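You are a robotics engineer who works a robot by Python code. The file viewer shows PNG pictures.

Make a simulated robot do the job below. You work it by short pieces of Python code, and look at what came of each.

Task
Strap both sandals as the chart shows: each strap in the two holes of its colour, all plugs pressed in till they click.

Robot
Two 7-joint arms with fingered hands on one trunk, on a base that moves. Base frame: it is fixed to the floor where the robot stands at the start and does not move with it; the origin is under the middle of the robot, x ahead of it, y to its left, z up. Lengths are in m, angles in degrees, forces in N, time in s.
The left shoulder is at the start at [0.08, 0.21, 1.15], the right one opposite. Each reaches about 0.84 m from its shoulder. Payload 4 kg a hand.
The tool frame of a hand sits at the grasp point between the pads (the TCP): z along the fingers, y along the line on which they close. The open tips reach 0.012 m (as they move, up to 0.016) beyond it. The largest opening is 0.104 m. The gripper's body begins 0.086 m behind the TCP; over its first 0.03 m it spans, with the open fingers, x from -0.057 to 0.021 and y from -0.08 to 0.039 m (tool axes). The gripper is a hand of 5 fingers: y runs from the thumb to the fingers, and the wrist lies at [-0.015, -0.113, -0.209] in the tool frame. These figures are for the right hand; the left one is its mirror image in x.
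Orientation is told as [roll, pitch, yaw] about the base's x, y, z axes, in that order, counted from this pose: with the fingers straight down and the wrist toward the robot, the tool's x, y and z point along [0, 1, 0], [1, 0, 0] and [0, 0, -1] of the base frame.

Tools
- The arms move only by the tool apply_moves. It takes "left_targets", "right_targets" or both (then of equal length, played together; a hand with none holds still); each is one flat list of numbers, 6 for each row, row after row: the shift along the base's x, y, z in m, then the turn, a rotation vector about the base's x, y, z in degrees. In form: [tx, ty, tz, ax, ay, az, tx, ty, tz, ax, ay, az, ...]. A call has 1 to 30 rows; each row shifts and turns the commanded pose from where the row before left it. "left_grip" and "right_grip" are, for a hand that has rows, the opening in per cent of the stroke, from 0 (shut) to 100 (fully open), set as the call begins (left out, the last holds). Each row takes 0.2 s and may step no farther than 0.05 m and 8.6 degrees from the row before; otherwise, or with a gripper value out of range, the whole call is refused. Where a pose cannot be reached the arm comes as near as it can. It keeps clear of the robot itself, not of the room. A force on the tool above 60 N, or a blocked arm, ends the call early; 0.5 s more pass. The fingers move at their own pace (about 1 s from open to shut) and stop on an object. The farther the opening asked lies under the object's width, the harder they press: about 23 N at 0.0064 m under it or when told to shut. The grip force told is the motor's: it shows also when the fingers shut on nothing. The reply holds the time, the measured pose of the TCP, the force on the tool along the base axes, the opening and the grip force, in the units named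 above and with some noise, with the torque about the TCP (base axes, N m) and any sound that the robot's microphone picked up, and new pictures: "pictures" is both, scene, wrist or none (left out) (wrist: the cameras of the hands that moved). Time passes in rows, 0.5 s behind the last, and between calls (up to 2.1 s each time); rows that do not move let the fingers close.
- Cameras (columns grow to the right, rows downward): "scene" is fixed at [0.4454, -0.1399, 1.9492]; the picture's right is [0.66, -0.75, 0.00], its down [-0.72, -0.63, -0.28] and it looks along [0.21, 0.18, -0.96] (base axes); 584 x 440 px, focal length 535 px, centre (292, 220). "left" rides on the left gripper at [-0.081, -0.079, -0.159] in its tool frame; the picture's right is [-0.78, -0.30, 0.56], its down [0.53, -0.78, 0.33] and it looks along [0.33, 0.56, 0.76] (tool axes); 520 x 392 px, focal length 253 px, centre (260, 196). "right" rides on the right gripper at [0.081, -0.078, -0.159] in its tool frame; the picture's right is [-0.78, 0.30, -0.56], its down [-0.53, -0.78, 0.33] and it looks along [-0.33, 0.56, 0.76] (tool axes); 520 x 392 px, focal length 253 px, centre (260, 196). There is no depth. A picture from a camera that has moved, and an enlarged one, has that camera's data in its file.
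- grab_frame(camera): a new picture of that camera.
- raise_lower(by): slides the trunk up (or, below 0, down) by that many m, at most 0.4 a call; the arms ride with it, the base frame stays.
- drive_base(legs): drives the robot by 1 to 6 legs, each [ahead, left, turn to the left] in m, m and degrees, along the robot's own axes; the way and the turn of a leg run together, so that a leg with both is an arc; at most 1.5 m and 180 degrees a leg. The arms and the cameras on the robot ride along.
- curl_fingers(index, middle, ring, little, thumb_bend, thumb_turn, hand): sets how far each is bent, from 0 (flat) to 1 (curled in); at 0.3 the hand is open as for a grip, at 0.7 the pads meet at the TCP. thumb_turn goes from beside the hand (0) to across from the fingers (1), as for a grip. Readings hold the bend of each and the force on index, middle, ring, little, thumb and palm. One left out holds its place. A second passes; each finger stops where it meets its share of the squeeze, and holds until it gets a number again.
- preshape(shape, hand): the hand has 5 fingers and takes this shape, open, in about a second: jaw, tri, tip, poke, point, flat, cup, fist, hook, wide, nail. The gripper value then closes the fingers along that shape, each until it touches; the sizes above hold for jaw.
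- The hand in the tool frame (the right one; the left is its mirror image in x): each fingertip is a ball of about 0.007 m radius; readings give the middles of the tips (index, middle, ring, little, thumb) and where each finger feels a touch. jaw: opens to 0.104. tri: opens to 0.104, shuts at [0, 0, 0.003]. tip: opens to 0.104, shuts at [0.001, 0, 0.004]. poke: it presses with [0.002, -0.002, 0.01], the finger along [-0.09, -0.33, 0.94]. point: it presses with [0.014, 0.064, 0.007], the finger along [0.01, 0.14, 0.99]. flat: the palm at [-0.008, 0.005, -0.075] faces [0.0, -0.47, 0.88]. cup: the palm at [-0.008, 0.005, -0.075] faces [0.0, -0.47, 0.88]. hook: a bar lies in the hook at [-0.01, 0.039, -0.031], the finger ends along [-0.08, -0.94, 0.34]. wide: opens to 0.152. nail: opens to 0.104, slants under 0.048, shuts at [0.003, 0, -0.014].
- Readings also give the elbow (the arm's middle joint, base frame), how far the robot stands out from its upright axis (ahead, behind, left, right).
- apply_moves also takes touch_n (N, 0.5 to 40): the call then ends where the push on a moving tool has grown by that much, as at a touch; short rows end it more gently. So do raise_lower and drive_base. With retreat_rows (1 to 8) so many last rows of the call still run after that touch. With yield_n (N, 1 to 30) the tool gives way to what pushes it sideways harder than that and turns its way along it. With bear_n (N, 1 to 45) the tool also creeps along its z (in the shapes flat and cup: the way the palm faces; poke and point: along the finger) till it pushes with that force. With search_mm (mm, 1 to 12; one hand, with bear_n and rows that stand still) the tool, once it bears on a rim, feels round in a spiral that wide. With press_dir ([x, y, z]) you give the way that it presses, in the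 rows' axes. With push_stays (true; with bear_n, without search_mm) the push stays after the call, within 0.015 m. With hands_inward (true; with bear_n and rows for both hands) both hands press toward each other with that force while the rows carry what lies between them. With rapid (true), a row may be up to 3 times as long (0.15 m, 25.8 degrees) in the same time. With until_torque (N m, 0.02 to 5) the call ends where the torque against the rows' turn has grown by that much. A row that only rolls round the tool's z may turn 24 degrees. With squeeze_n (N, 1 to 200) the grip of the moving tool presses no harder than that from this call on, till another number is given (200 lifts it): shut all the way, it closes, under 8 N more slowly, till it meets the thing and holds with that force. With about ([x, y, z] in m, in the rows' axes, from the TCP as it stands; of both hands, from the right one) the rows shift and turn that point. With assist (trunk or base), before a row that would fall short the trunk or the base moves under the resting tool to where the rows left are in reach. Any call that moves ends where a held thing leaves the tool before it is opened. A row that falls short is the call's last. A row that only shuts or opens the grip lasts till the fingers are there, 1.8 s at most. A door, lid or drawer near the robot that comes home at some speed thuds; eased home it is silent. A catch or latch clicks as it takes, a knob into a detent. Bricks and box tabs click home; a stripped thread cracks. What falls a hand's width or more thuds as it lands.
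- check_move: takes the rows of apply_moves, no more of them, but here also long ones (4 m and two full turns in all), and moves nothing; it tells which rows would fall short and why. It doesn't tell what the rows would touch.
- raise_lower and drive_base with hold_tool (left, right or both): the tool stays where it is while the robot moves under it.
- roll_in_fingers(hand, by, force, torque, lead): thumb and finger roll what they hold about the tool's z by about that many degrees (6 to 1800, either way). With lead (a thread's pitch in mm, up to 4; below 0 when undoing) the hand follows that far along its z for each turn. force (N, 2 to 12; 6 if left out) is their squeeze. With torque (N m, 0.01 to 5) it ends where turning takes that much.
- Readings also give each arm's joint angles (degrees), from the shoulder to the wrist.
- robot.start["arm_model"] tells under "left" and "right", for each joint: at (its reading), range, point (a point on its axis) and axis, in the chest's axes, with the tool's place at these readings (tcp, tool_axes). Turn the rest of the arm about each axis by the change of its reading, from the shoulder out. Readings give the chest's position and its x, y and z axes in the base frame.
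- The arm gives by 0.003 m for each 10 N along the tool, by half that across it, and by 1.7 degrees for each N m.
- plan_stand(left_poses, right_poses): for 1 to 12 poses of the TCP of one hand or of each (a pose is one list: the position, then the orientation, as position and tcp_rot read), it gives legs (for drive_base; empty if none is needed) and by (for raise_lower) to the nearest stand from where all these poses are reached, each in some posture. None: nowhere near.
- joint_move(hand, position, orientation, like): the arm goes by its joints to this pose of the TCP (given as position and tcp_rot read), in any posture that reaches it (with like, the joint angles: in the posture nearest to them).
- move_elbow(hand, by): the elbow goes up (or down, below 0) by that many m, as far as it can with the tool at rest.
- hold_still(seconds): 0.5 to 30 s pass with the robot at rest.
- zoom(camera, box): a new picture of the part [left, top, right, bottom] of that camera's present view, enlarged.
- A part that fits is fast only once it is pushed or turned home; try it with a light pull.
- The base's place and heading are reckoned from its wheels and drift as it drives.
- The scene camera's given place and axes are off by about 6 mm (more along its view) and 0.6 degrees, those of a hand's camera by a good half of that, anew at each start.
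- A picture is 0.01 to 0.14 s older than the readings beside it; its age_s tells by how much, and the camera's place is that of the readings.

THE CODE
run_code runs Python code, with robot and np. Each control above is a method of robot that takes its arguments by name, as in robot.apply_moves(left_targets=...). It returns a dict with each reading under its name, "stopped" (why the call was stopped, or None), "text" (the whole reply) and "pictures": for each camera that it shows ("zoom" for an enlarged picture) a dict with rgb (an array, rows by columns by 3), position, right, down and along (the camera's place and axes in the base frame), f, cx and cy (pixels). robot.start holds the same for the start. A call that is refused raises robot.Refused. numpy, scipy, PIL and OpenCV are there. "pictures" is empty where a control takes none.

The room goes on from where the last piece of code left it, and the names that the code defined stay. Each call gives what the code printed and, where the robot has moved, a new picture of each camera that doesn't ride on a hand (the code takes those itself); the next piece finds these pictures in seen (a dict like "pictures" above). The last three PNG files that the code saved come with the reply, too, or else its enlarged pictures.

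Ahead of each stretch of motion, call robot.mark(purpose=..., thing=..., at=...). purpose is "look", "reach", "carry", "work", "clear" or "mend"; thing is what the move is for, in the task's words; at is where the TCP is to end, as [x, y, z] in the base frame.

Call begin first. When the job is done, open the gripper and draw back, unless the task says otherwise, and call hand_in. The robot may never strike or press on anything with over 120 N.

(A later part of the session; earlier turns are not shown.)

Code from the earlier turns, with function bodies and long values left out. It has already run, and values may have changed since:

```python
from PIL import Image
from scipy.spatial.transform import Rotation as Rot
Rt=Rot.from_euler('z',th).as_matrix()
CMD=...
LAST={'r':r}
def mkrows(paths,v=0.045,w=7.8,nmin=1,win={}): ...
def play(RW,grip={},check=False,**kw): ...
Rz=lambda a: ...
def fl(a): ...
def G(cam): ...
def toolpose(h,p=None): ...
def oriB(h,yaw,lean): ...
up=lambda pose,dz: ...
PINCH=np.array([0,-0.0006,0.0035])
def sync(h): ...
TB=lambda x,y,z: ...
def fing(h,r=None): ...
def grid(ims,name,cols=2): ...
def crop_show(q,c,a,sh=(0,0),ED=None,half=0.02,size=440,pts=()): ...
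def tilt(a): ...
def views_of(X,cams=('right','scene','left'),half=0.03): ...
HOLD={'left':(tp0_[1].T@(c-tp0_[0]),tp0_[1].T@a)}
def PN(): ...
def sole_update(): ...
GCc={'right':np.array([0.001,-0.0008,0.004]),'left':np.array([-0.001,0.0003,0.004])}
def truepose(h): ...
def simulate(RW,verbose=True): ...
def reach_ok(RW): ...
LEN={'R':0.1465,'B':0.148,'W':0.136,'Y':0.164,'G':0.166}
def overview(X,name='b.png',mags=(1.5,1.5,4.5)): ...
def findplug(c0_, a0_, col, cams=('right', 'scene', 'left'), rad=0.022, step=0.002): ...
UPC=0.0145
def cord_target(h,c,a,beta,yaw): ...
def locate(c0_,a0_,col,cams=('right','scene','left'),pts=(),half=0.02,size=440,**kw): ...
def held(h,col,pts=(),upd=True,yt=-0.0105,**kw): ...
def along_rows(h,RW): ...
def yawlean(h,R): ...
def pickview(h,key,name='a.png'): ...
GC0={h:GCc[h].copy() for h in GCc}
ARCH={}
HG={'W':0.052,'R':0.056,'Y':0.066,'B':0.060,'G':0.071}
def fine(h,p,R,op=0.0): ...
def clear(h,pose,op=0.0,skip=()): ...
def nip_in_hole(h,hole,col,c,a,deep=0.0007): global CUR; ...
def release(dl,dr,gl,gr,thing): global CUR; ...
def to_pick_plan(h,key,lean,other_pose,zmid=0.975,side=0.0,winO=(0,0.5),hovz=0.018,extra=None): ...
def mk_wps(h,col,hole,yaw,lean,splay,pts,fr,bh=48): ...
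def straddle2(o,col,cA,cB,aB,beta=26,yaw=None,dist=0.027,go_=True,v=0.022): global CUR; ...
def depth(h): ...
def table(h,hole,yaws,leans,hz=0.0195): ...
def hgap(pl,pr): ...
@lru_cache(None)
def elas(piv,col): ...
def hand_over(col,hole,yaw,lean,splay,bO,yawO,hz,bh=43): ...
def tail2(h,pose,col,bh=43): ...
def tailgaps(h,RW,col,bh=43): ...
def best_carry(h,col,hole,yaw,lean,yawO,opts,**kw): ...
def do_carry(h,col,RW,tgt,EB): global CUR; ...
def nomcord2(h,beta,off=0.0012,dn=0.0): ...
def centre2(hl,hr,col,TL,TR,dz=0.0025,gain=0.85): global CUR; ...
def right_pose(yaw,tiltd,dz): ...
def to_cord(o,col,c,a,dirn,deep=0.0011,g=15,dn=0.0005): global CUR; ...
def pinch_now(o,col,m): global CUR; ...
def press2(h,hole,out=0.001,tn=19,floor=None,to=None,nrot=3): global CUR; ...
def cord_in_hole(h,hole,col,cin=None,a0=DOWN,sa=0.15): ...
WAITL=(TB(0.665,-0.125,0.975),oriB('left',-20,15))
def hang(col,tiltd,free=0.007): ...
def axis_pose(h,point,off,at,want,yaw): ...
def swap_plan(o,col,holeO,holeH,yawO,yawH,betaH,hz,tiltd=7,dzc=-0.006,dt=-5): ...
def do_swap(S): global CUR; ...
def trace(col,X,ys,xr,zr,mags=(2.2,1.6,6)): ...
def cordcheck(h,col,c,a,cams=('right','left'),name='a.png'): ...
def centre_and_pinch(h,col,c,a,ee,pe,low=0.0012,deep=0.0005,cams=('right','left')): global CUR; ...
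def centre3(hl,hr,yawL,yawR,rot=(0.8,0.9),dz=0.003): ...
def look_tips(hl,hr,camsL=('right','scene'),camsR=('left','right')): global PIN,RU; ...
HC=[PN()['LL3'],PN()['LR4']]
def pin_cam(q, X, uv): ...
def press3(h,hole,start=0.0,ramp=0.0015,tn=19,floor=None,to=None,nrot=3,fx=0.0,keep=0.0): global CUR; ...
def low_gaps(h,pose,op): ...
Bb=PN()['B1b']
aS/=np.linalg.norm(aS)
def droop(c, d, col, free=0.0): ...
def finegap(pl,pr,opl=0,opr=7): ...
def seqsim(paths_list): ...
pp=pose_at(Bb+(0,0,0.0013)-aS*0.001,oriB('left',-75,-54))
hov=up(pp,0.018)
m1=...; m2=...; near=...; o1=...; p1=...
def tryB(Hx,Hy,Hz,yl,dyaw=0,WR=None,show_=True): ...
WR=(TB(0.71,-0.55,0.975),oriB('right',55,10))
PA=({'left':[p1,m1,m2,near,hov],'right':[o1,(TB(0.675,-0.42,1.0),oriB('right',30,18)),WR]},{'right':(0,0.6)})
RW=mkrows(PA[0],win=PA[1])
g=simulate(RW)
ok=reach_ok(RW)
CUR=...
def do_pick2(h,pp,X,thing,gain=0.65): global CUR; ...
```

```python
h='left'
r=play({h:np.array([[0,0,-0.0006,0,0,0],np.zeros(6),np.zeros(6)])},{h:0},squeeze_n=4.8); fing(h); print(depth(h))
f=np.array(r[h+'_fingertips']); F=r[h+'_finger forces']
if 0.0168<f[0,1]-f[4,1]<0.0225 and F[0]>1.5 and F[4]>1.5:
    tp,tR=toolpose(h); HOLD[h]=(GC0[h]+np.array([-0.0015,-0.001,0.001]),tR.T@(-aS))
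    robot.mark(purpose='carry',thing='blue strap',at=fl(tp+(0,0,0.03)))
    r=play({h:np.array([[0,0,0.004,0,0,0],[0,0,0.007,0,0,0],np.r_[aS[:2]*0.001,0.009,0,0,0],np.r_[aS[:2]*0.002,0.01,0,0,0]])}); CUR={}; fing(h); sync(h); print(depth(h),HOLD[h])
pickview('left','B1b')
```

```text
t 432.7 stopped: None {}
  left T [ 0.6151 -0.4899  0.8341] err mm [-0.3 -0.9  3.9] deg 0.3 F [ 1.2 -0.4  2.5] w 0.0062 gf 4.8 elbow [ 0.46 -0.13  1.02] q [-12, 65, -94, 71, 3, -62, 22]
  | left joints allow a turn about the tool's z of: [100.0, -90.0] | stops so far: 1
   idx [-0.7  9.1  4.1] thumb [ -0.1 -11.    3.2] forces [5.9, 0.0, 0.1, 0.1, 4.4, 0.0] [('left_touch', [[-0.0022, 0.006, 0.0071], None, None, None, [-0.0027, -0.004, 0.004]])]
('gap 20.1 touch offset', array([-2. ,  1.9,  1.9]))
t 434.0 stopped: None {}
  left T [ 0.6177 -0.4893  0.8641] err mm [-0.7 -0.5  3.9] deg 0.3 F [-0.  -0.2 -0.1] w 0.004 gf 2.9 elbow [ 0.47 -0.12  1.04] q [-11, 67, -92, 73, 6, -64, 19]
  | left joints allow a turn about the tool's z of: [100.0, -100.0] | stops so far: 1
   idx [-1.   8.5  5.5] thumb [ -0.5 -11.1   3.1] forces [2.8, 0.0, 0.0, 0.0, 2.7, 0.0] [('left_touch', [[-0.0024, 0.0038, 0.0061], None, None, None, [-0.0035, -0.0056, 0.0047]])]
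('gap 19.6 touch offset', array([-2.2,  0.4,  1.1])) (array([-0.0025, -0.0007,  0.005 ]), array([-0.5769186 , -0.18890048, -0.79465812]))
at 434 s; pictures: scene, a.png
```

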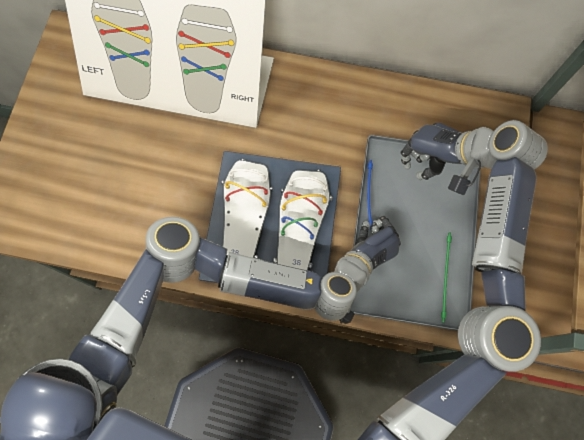

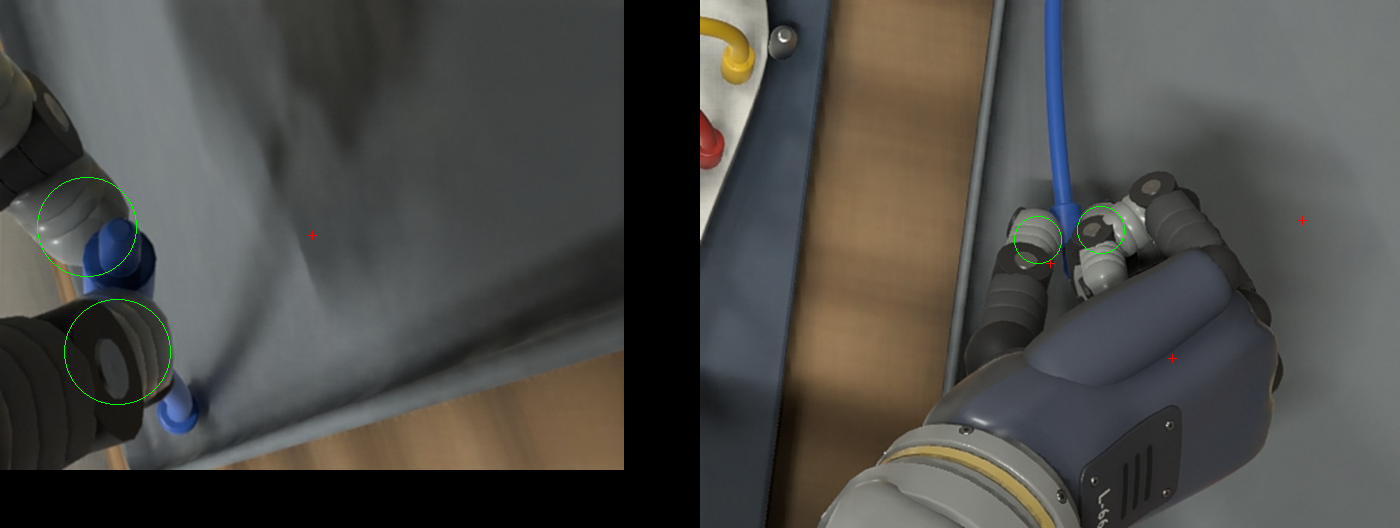

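```python
print(LAST['r']['t'],LAST['r']['left_finger forces'],depth('left'))
for k in CMD: print(k,(Rt.T@toolpose(k)[0]).round(4),np.round(yawlean(k,toolpose(k)[1])),(Rt.T@CMD[k][0]).round(4))
HOLD['left']=(np.array([-0.0025,-0.001,0.005]),np.array([-0.588,0,-0.809]))
yl=-108; PL=(TB(0.57,-0.48,1.04),oriB('left',yl,-54)); dT=Rt@Rz(yl+90)@np.array([np.cos(np.radians(8)),0,-np.sin(np.radians(8))]); cE,aE,dirn=droop(PL[0],dT,'B')
gp=cord_target('right',cE,aE,17,yl+188); wp=(gp[0]+dirn*0.042+(0,0,0.006),gp[1])
p0=CMD['left'][0]
RW=mkrows({'left':[(p0+TB(0.008,-0.002,0.05),oriB('left',-80,-54)),(TB(0.60,-0.487,0.985),oriB('left',-96,-54)),PL],'right':[wp]},v=0.03,w=6,win={'right':(0.45,1)})
g=simulate(RW); ok=reach_ok(RW); print(g,ok,(Rt.T@cE).round(3),(Rt.T@wp[0]).round(3))
for i,(pl_,pr_) in enumerate(zip(along_rows('left',RW),along_rows('right',RW))):
    d_=-(pl_[1]@HOLD['left'][1]); d_=d_+(0,0,-0.12); d_/=np.linalg.norm(d_); ce,ae,_=droop(pl_[0],d_,'B')
    print(i,(Rt.T@pl_[0]).round(3),'free plug',(Rt.T@ce).round(3),'to right hand %.3f'%min(np.linalg.norm(ce-f[0])-f[1] for f in fine('right',*pr_,7)))
```

```text
434.0 [2.8, 0.0, 0.0, 0.0, 2.7, 0.0] ('gap 19.6 touch offset', array([-2.2,  0.4,  1.1]))
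left [ 0.6182 -0.4903  0.8631] [-76. -54.   1.] [ 0.6182 -0.4903  0.8631]
right [ 0.7097 -0.5488  0.9748] [55. 10. -0.] [ 0.71  -0.55   0.975]
  sim left 11 rows q [9, 89, -84, 96, 48, -47, -18] err 0.0000 margin 35 elbow [ 0.49 -0.03  1.14] gaps: table 0.116 post 0.266 shelf 0.243
  sim right 11 rows q [24, 88, -82, 31, 118, -91, -77] err 0.0000 margin 23 elbow [ 0.39 -0.65  1.14] gaps: table 0.237 post 0.076 shelf 0.108
  arm-arm gap min 0.044 at row 10, end 0.044
0.04374405718103093 True [ 0.637 -0.502  0.922] [ 0.675 -0.513  0.946]
0 [ 0.619 -0.491  0.87 ] free plug [ 0.689 -0.473  0.753] to right hand 0.221
1 [ 0.622 -0.491  0.886] free plug [ 0.692 -0.476  0.77 ] to right hand 0.205
2 [ 0.624 -0.492  0.907] free plug [ 0.694 -0.479  0.79 ] to right hand 0.184
3 [ 0.621 -0.491  0.926] free plug [ 0.692 -0.483  0.809] to right hand 0.165
4 [ 0.615 -0.49   0.945] free plug [ 0.686 -0.486  0.828] to right hand 0.147
5 [ 0.608 -0.489  0.964] free plug [ 0.679 -0.49   0.847] to right hand 0.126
6 [ 0.6   -0.487  0.983] free plug [ 0.671 -0.494  0.866] to right hand 0.101
7 [ 0.591 -0.485  1.001] free plug [ 0.662 -0.497  0.884] to right hand 0.075
8 [ 0.581 -0.483  1.019] free plug [ 0.651 -0.499  0.902] to right hand 0.053
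9 [ 0.573 -0.481  1.034] free plug [ 0.642 -0.501  0.917] to right hand 0.040
10 [ 0.57 -0.48  1.04] free plug [ 0.638 -0.502  0.923] to right hand 0.036
at 434 s; pictures: scene
```

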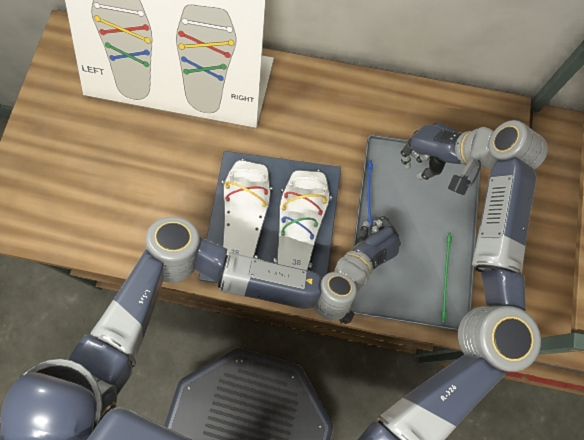

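```python
robot.mark(purpose='carry',thing='blue strap',at=fl(PL[0]))
r=play(RW,{'right':16}); CUR={}; fing('left'); print(depth('left'))
cB0=findplug(cE,aE,'B',rad=0.032); print('coarse',(Rt.T@cB0).round(4))
cB,aB,ims=locate(cB0,aE,'B',sa=0.2); grid(ims,'a.png',3); overview((PL[0]+cB)/2,mags=(1,1,4))
```

```text
t 436.7 stopped: None {}
  left T [ 0.5703 -0.4795  1.0417] err mm [0.3 0.5 1.7] deg 0.3 F [ 0.5 -0.2 -1. ] w 0.004 gf 2.8 elbow [ 0.49 -0.03  1.15] q [10, 89, -84, 98, 47, -48, -17]
  right T [ 0.6743 -0.5123  0.9455] err mm [-1.2  0.8 -0.2] deg 0.2 F [ 0.2 -0.5 -0.2] w 0.0173 gf 0.0 elbow [ 0.39 -0.65  1.14] q [25, 88, -80, 34, 117, -90, -75]
  | left joints allow a turn about the tool's z of: [110.0, -160.0] | right joints allow a turn about the tool's z of: [80.0, -10.0] | stops so far: 1
   idx [-1.   8.5  5.5] thumb [ -0.5 -11.1   3.1] forces [2.7, 0.0, 0.1, 0.0, 2.7, 0.0] [('left_touch', [[-0.0018, 0.0043, 0.0049], None, None, None, [-0.0033, -0.0046, 0.004]])]
('gap 19.6 touch offset', array([-1.8,  1.2,  0.1]))
coarse [ 0.6555 -0.5094  0.9257]
 plug [ 0.6533 -0.5072  0.9245] axisT [ 0.226 -0.092 -0.97 ] tilt from down 14.1 score -6
at 437 s; pictures: scene, a.png, b.png
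```

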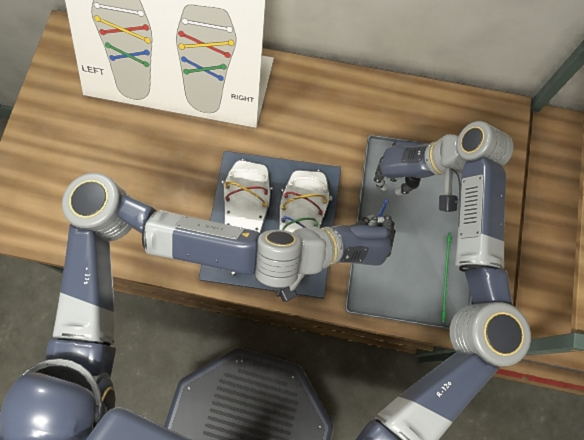

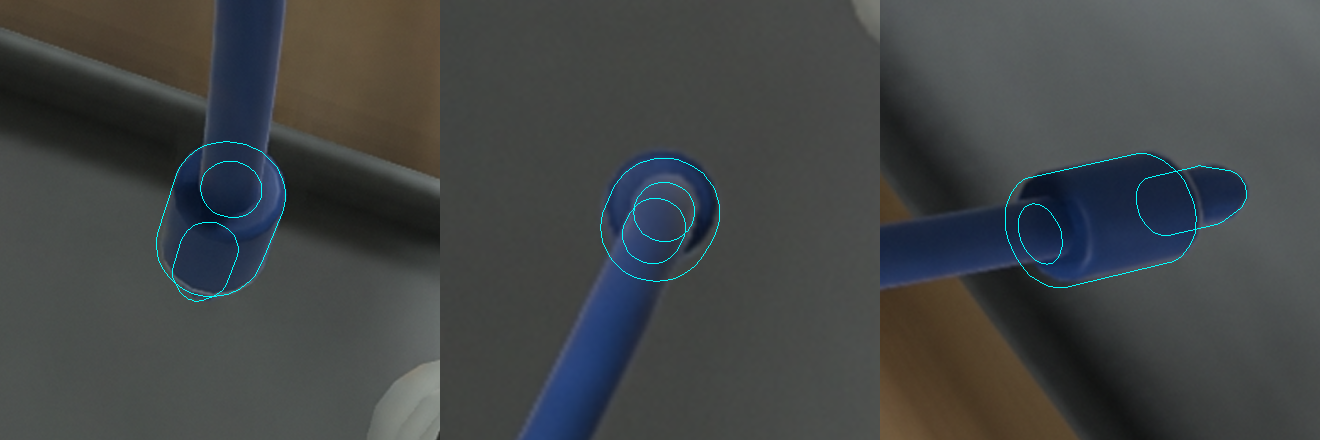

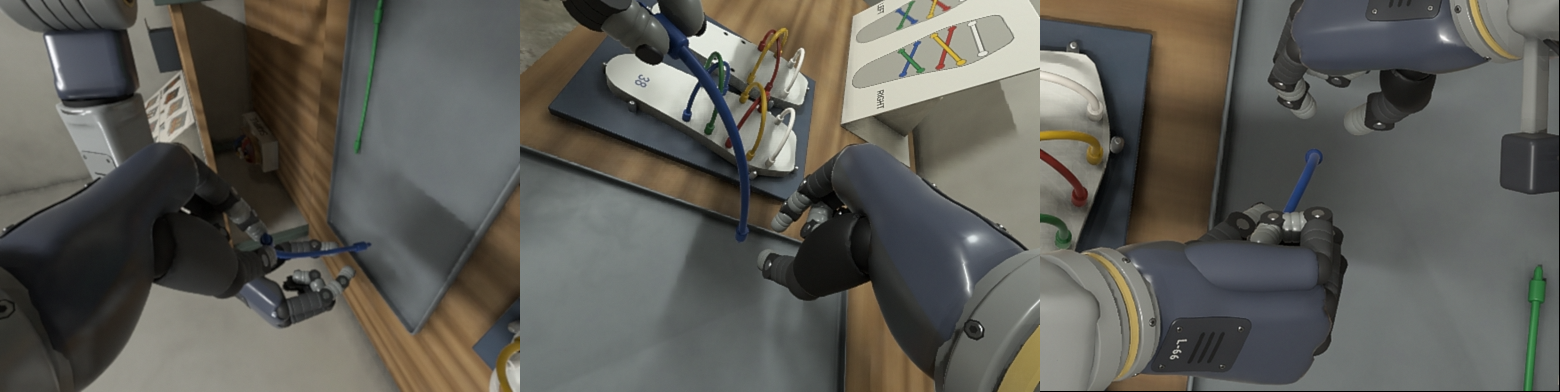

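```python
import inspect
CUR={}
print('cB',(Rt.T@cB).round(4),aB)
c1=findplug(cB,aB,'B'); print((Rt.T@c1).round(4))
c,a,ims=locate(c1,aB,'B',half=0.03)
grid(ims,'a.png',3)
for cam in ('right','left'):
    Image.fromarray(np.asarray(G(cam)['rgb']).astype(np.uint8)).resize((1040,784),Image.BICUBIC).save(cam+'.png')
print(LAST['r']['text'])
```

```text
cB [ 0.6533 -0.5072  0.9245] [ 0.23932518  0.04844045 -0.96973036]
[ 0.6533 -0.5072  0.9245]
 plug [ 0.6533 -0.5072  0.9246] axisT [ 0.224 -0.093 -0.97 ] tilt from down 14.0 score -1
t: 436.7
left_position: [0.7405, -0.083, 1.0417]
left_tcp_rot: [54.2, 0.0, -74.1]
left_contact_force: [0.5, 0.1, -1.0]
left_ft_torque: [0.03, 0.03, 0.01]
left_gripper_width: 0.004
left_gripper_force: 2.8
left_shape: tip
left_bend: [0.67, 0.97, 0.99, 1.0, 0.67, 1.0]
left_finger forces: [2.7, 0.0, 0.1, 0.0, 2.7, 0.0]
left_fingertips: [[-0.001, 0.0085, 0.0055], [0.0074, -0.0028, -0.0538], [0.0247, -0.0063, -0.062], [0.0366, -0.0067, -0.0665], [-0.0005, -0.0111, 0.0031]]
left_touch: [[-0.0018, 0.0043, 0.0049], -, -, -, [-0.0033, -0.0046, 0.004]]
left_joint angles: [9.7, 88.9, -83.5, 97.9, 47.3, -47.8, -17.3]
left_elbow: [0.4259, 0.2499, 1.1458]
right_position: [0.8452, -0.0527, 0.9455]
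right_tcp_rot: [6.0, 1.3, 113.3]
right_contact_force: [0.5, -0.3, -0.2]
right_ft_torque: [-0.01, 0.01, 0.01]
right_gripper_width: 0.0173
right_gripper_force: 0.0
right_shape: tip
right_bend: [0.63, 0.93, 0.95, 0.96, 0.64, 1.0]
right_finger forces: [0.0, 0.0, 0.0, 0.0, 0.0, 0.0]
right_fingertips: [[0.0015, 0.0148, 0.0042], [-0.0087, -0.0029, -0.0465], [-0.0247, -0.0069, -0.0555], [-0.0361, -0.0084, -0.0615], [-0.0003, -0.0159, 0.0033]]
right_joint angles: [24.9, 87.7, -80.5, 33.7, 116.8, -90.4, -75.1]
right_elbow: [0.6848, -0.3255, 1.1375]
left joints allow a turn about the tool's z of: [110.0, -160.0]
right joints allow a turn about the tool's z of: [80.0, -10.0]
trunk travel left (down, up): [-0.527, 0.313]
robot x, y, heading: [0.2168, -0.1638, 26.9]
stands out: [0.683, 0.27, 0.336, 0.42]
chest position: [0.2217, -0.1638, 1.1507]
chest axes: [[0.8937, 0.4487, -0.0034], [-0.4487, 0.8937, 0.0008], [0.0034, 0.0008, 1.0]]
stops so far: 1
at 437 s; pictures: a.png, right.png, left.png
```

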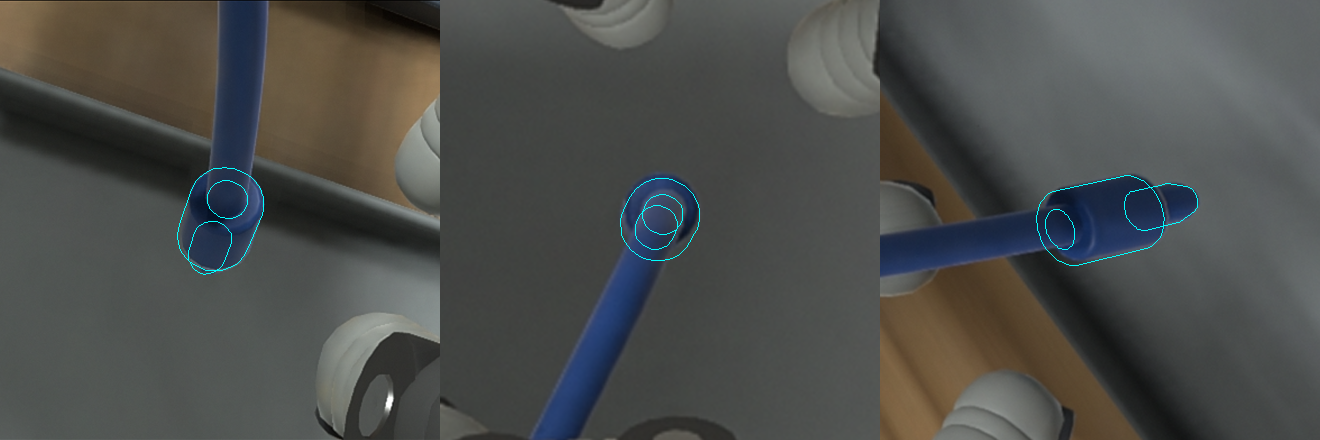

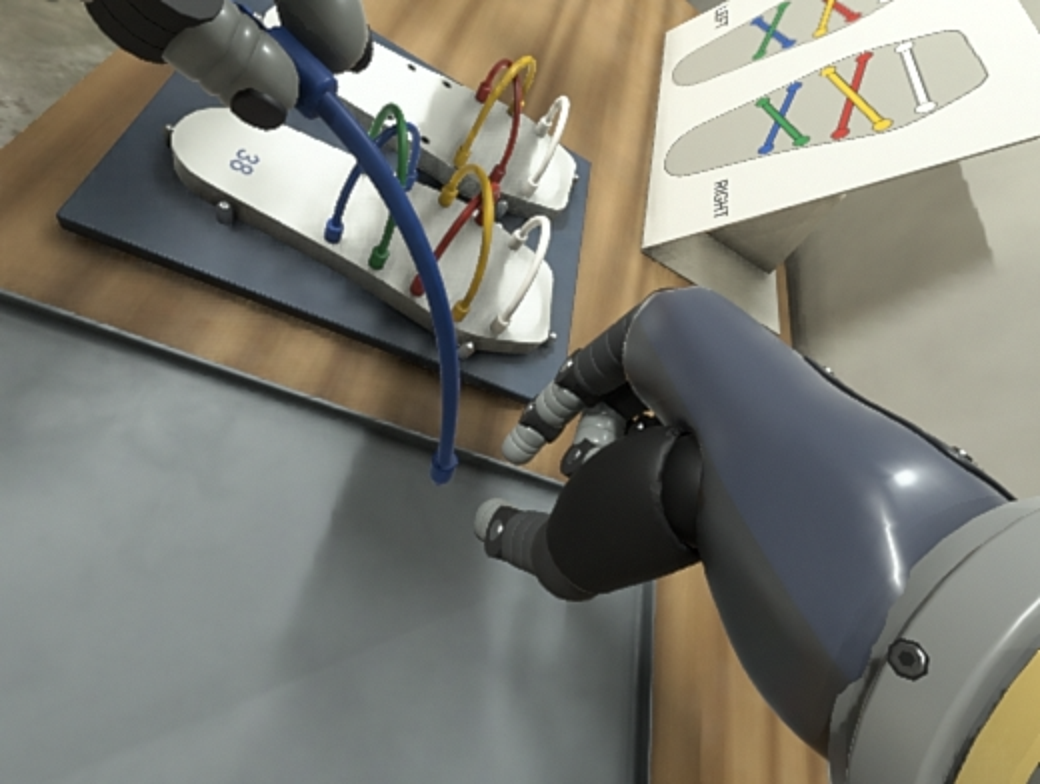

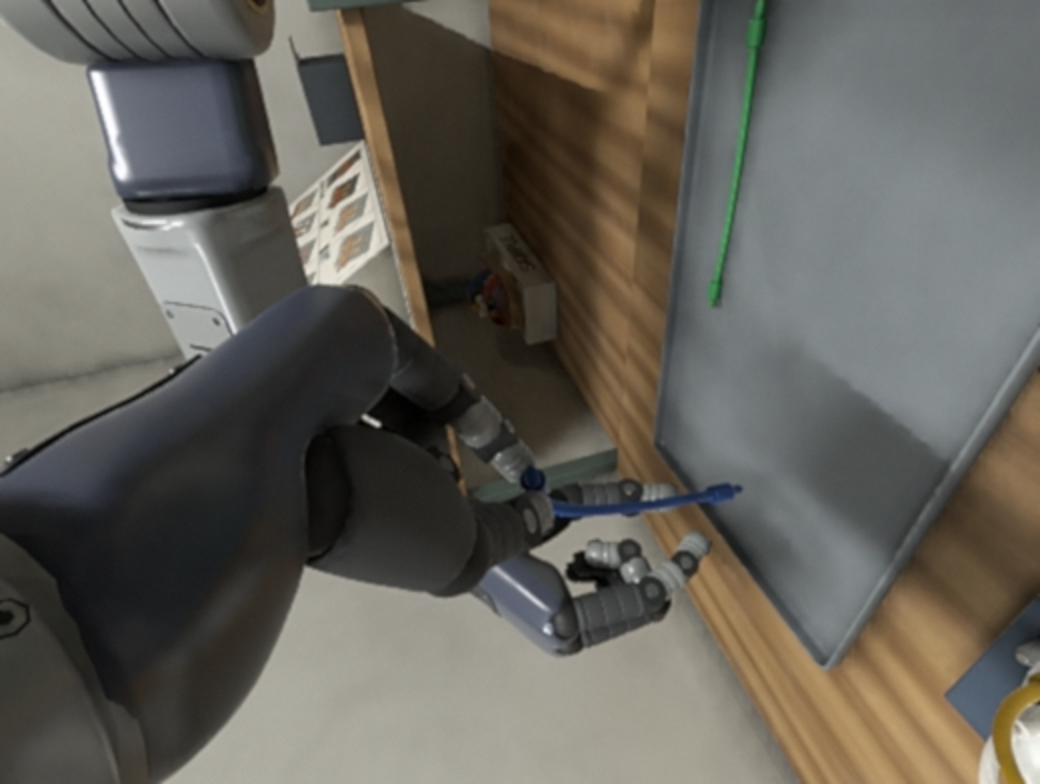

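```python
cB,aB=c,a
print('UPC',UPC,'GCc',GCc, 'HC',HC)
sync('right'); sync('left')
for beta in (14,17,20,24):
  for yaw in (70,80,90):
    gp=cord_target('right',cB,aB,beta,yaw)
    print(beta,yaw,(Rt.T@gp[0]).round(4),np.round(yawlean('right',gp[1])))
```

```text
UPC 0.0145 GCc {'right': array([ 0.001 , -0.0008,  0.004 ]), 'left': array([-0.001 ,  0.0003,  0.004 ])} HC [array([0.60352246, 0.18541691, 0.85232246]), array([0.61670289, 0.11385649, 0.85232246])]
14 70 [ 0.6513 -0.5054  0.9426] [70.  0.  1.]
14 80 [ 0.6512 -0.505   0.9426] [79.  0.  3.]
14 90 [ 0.6511 -0.5047  0.9425] [89.  1.  5.]
17 70 [ 0.6515 -0.5055  0.9426] [70.  3.  1.]
17 80 [ 0.6514 -0.5051  0.9425] [79.  3.  3.]
17 90 [ 0.6513 -0.5047  0.9425] [88.  4.  5.]
20 70 [ 0.6517 -0.5055  0.9425] [70.  6.  1.]
20 80 [ 0.6516 -0.5051  0.9425] [79.  6.  3.]
20 90 [ 0.6515 -0.5047  0.9424] [88.  7.  5.]
24 70 [ 0.6519 -0.5056  0.9424] [70. 10.  1.]
24 80 [ 0.6519 -0.5052  0.9423] [79. 10.  3.]
24 90 [ 0.6518 -0.5047  0.9423] [88. 11.  5.]
at 437 s; pictures: none, as the robot has not moved
```

```python
gp=cord_target('right',cB,aB,19,80); CMD['right']=list(truepose('right'))
RW=mkrows({'right':[gp]},v=0.014,w=5)
g=simulate(RW); print(finegap(CMD['left'],gp))
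pl=[(cB+aB*t,0.005) for t in (-0.005,0,0.005)]+[(cB+aB*t,0.0028) for t in (0.009,0.014,-0.01,-0.015,-0.02)]
print('   plug gaps',[round(1000*min(np.linalg.norm(X-c_)-r_-r2 for X,r_,k in fine('right',*p_,6) for c_,r2 in pl),1) for p_ in along_rows('right',RW)])
if g>0.012 and reach_ok(RW):
    robot.mark(purpose='reach',thing='free end of the blue strap',at=fl(gp[0])); play(RW,{'right':16}); CUR={}
    c,a,ee,pe=cordcheck('right','B',cB,aB,cams=('right','scene','left'))
```

```text
sim right 2 rows q [30, 87, -82, 45, 116, -87, -70] err 0.0000 margin 26 elbow [ 0.37 -0.67  1.13] gaps: table 0.235 post 0.054 shelf 0.085
  arm-arm gap min 0.024 at row 1, end 0.024
0.05004202333661103
   plug gaps [np.float64(7.8), np.float64(4.4)]
t 438.2 stopped: None {}
  right T [ 0.6509 -0.5054  0.942 ] err mm [-0.7 -0.3 -0.5] deg 0.3 F [ 0.3  0.3 -0.4] w 0.0173 gf 0.2 elbow [ 0.37 -0.67  1.14] q [31, 87, -82, 46, 116, -86, -69]
  | right joints allow a turn about the tool's z of: [70.0, -30.0] | stops so far: 1
 plug [ 0.6532 -0.5077  0.9216] axisT [ 0.277 -0.13  -0.952] tilt from down 17.8 score -1
   cord - pinch: along 2.1 toward tips 1.3 side 1.3 beta 23 [-0.38 -0.03  0.92]
at 438 s; pictures: scene, a.png
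```

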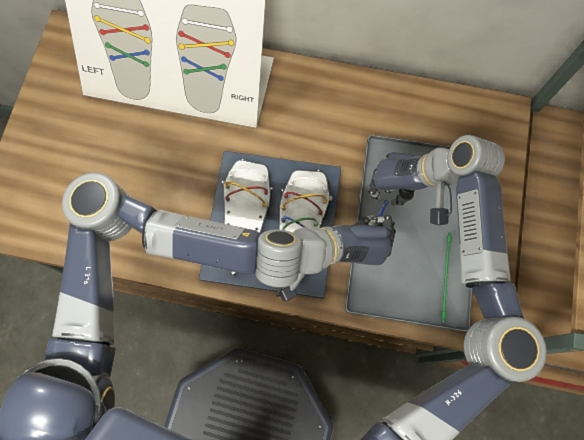

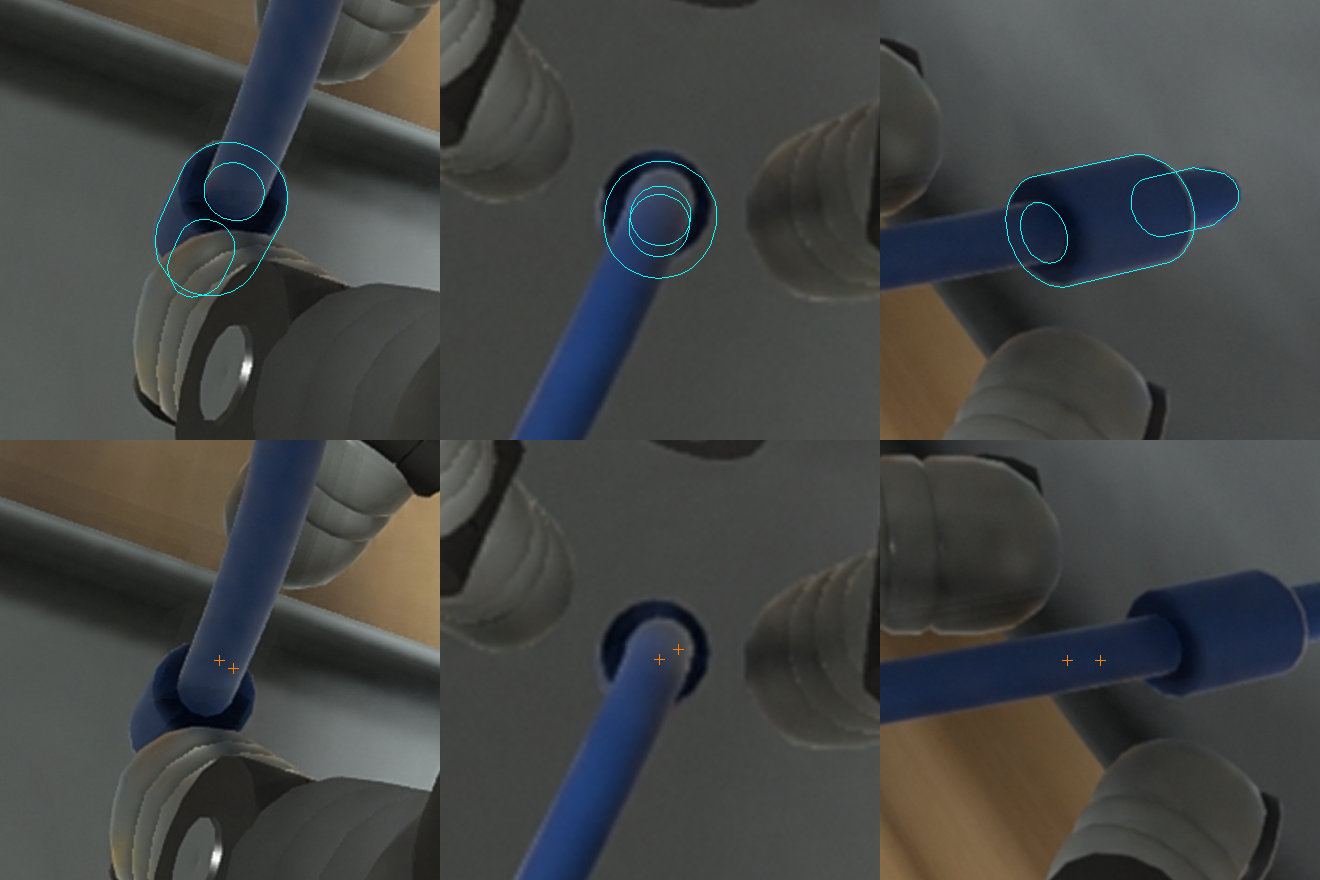

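```python
HC_=HC; HC=[]
robot.mark(purpose='reach',thing='free end of the blue strap',at=fl(CMD['right'][0]+(0,0,-0.003)))
c,a,ee,pe=centre_and_pinch('right','B',c,a,ee,pe,cams=('right','scene','left'))
```

```text
t 439.2 stopped: None {}
  right T [ 0.6513 -0.504   0.9377] err mm [ 0.3  0.2 -1. ] deg 0.3 F [ 0.2 -0.2  0.2] w 0.0173 gf 0.0 elbow [ 0.37 -0.67  1.13] q [30, 86, -82, 46, 116, -86, -70]
  | right joints allow a turn about the tool's z of: [70.0, -30.0] | stops so far: 1
   corr left no holes | right no holes
 plug [ 0.6528 -0.5075  0.921 ] axisT [ 0.307 -0.145 -0.941] tilt from down 19.8 score -7
   cord - pinch: along -1.9 toward tips 0.8 side 1.0 beta 25 [-0.42 -0.04  0.91]
at 439 s; pictures: scene, a.png
```

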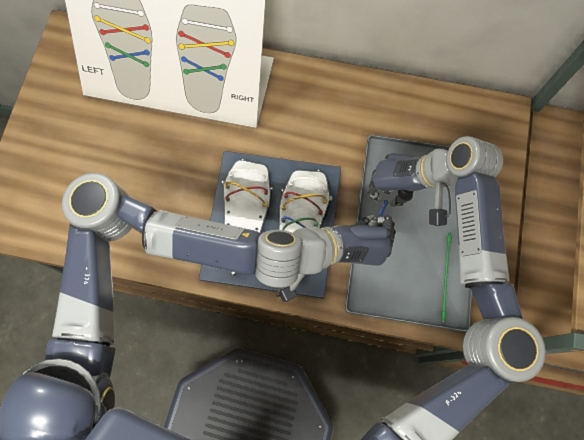

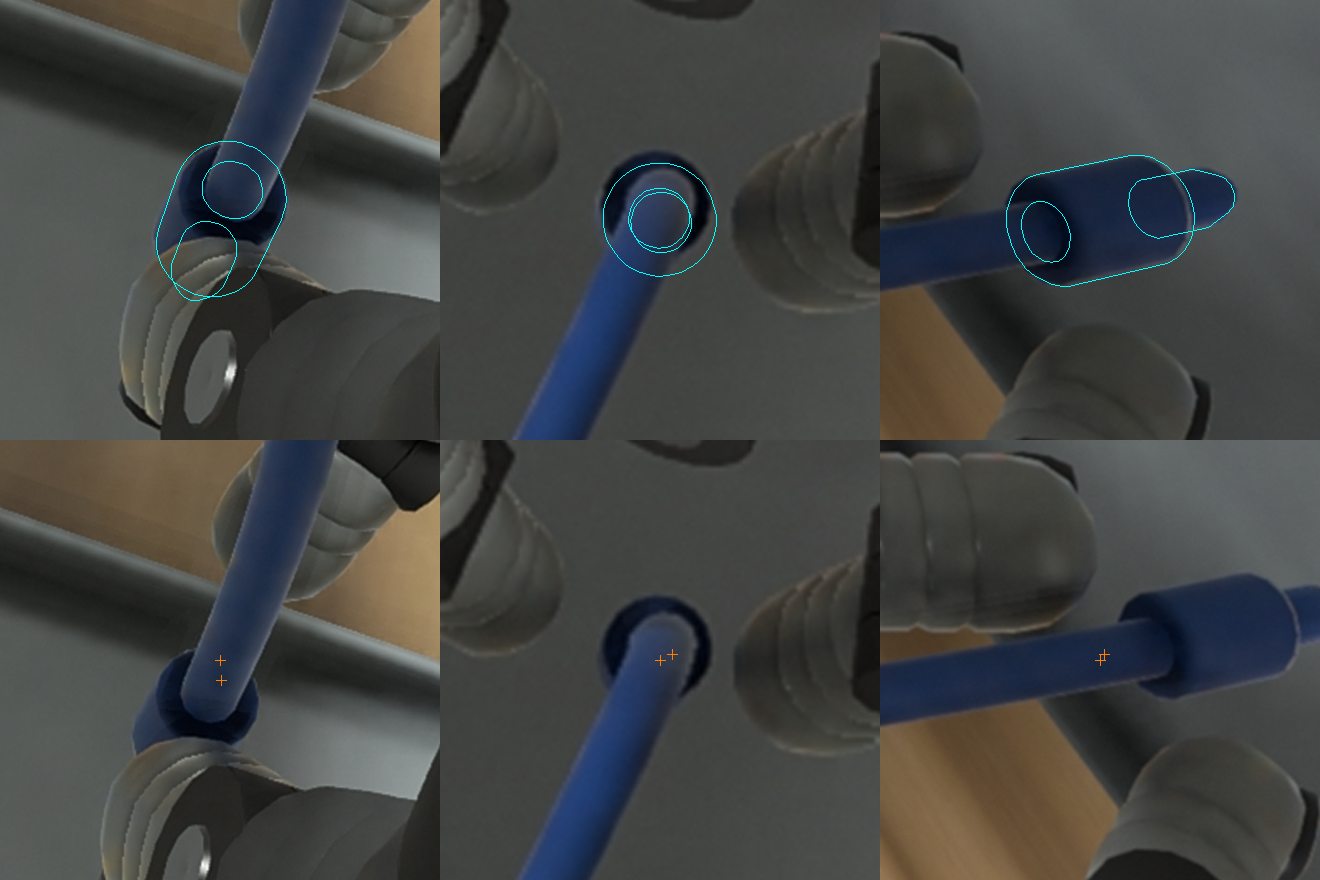

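```python
c,a,ee,pe=centre_and_pinch('right','B',c,a,ee,pe,deep=0.0008,low=0.0012,cams=('right','scene','left'))
```

```text
t 439.8 stopped: None {}
  right T [ 0.65   -0.5019  0.9365] err mm [ 0.5  1.1 -2.4] deg 0.3 F [-0.3 -0.1  0.2] w 0.0173 gf 0.1 elbow [ 0.37 -0.67  1.13] q [31, 86, -82, 47, 116, -86, -69]
  | right joints allow a turn about the tool's z of: [70.0, -30.0] | stops so far: 1
   corr left no holes | right no holes
 plug [ 0.652  -0.507   0.9212] axisT [ 0.306 -0.144 -0.941] tilt from down 19.8 score -7
   cord - pinch: along -1.9 toward tips -0.5 side -0.0 beta 25 [-0.42 -0.04  0.91]
t 441.6 stopped: None {}
  right T [ 0.65   -0.5019  0.9365] err mm [ 0.5  1.1 -2.4] deg 0.3 F [-0.1 -0.2  0.2] w 0.0 gf 6.0 elbow [ 0.37 -0.67  1.13] q [31, 86, -82, 47, 116, -86, -69]
  | right joints allow a turn about the tool's z of: [70.0, -30.0] | stops so far: 1
   idx [1.6 6.4 4.8] thumb [ -0.6 -11.1   5.5] forces [0.0, 0.0, 0.0, 0.0, 0.0, 0.1] []
   pinch y right -2.3
   CLOSED
at 442 s; pictures: scene, a.png, b.png
```

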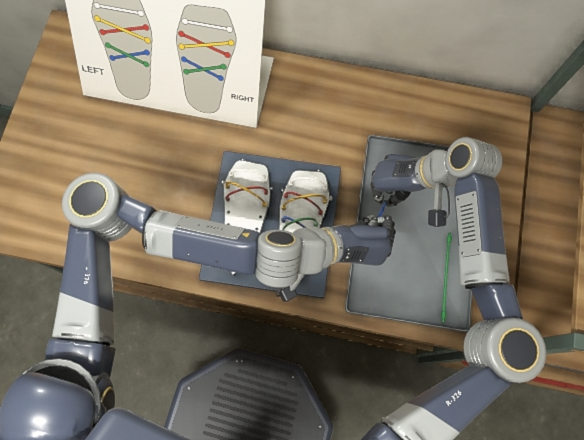

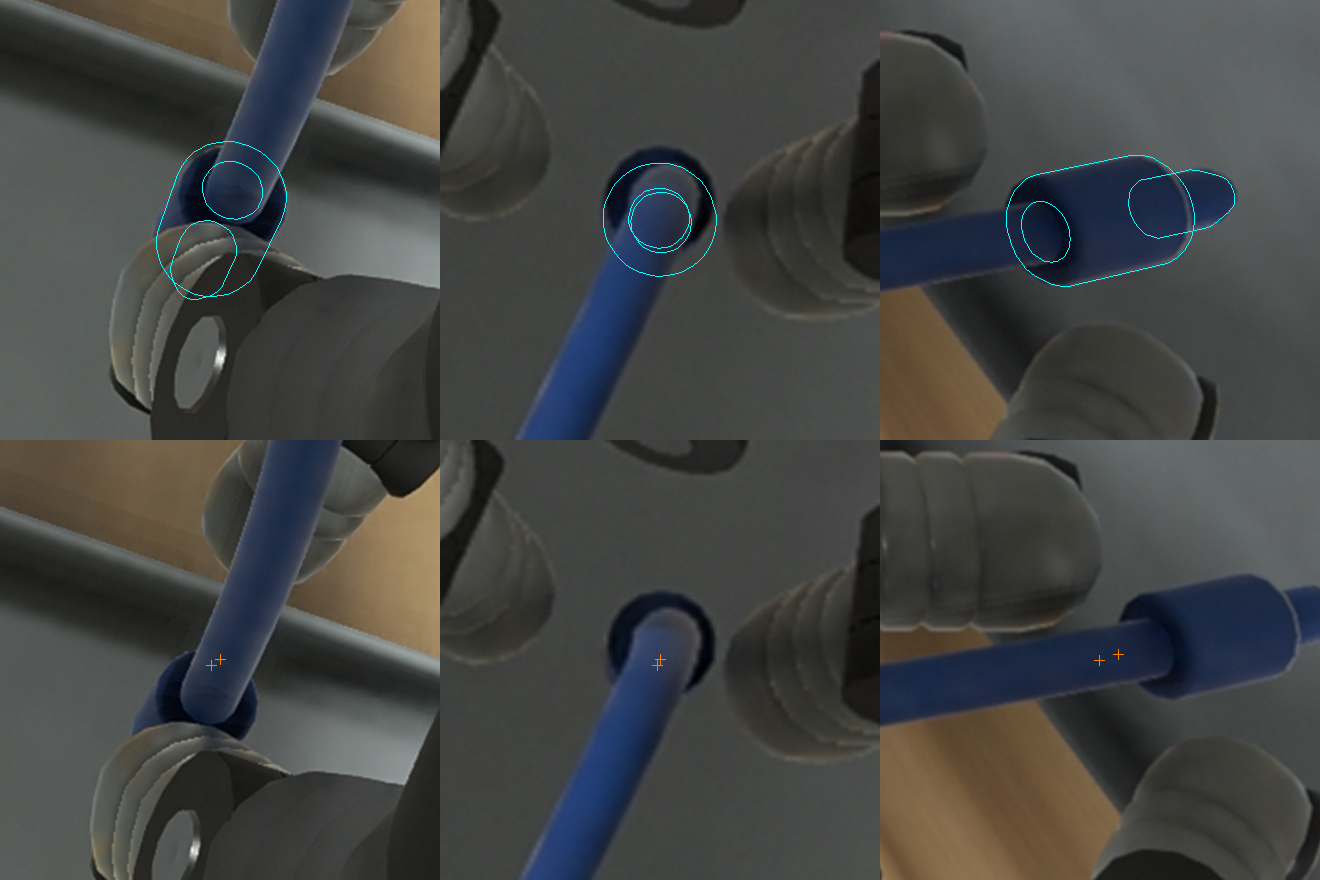

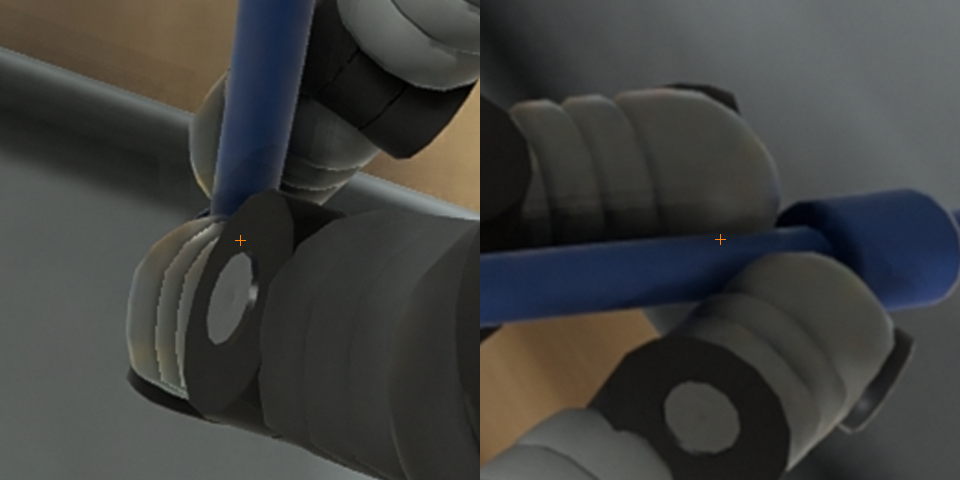

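```python
print(LEN, HG, ARCH, WAITL)
for t in (0,4,6,8,12,16,20,25): print(t,np.round(hang('B',t),3))
```

```text
{'R': 0.1465, 'B': 0.148, 'W': 0.136, 'Y': 0.164, 'G': 0.166, 'Wc': 0.1285} {'W': 0.052, 'R': 0.056, 'Y': 0.066, 'B': 0.06, 'G': 0.071} {'RR': ('RL1', 'RR2', 0.056), 'RY': ('RL2', 'RR1', 0.066), 'RB': ('RL3', 'RR4', 0.06), 'RG': ('RL4', 'RR3', 0.071), 'LW': ('LL0', 'LR0', 0.052), 'RW': ('RL0', 'RR0', 0.052), 'LR': ('LL2', 'LR1', 0.056), 'LY': ('LL1', 'LR2', 0.066)} (array([0.6227815 , 0.26456229, 0.975     ]), array([[-0.22814262,  0.97170674,  0.06113063],
       [ 0.93859664,  0.23619062, -0.25149621],
       [-0.25881905,  0.        , -0.96592583]]))
0 [ 1.0000e-01 -2.4000e-02  3.8265e+01]
4 [ 1.0000e-01 -2.9000e-02  3.6648e+01]
6 [ 9.9000e-02 -3.1000e-02  3.5876e+01]
8 [ 9.9000e-02 -3.3000e-02  3.5126e+01]
12 [ 0.099 -0.038 33.689]
16 [ 0.099 -0.042 32.326]
20 [ 0.098 -0.046 31.03 ]
25 [ 0.097 -0.051 29.493]
at 442 s; pictures: none, as the robot has not moved
```

```python
nomcord2('right',25,0.0005,-0.0019)
c,a,ims=held('right','B',upd=False,sp=0.0015,sa=0.1)
tp,tR=truepose('right'); cN=tp+tR@HOLD['right'][0]; aN=tR@HOLD['right'][1]
print((Rt.T@cN).round(4),tilt(aN))
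grid(ims+[crop_show(q,cN,aN) for q in views_of(cN)],'a.png',3)
```

```text
 plug [ 0.6517 -0.5039  0.9207] axisT [ 0.348 -0.125 -0.929] tilt from down 21.7 score -25
   in tool [-4.   1.6 15.7] [-0.453 -0.01   0.892] beta 27
[ 0.6509 -0.5077  0.9209] axisT [ 0.319 -0.11  -0.941] tilt from down 19.7
at 446 s; pictures: a.png
```

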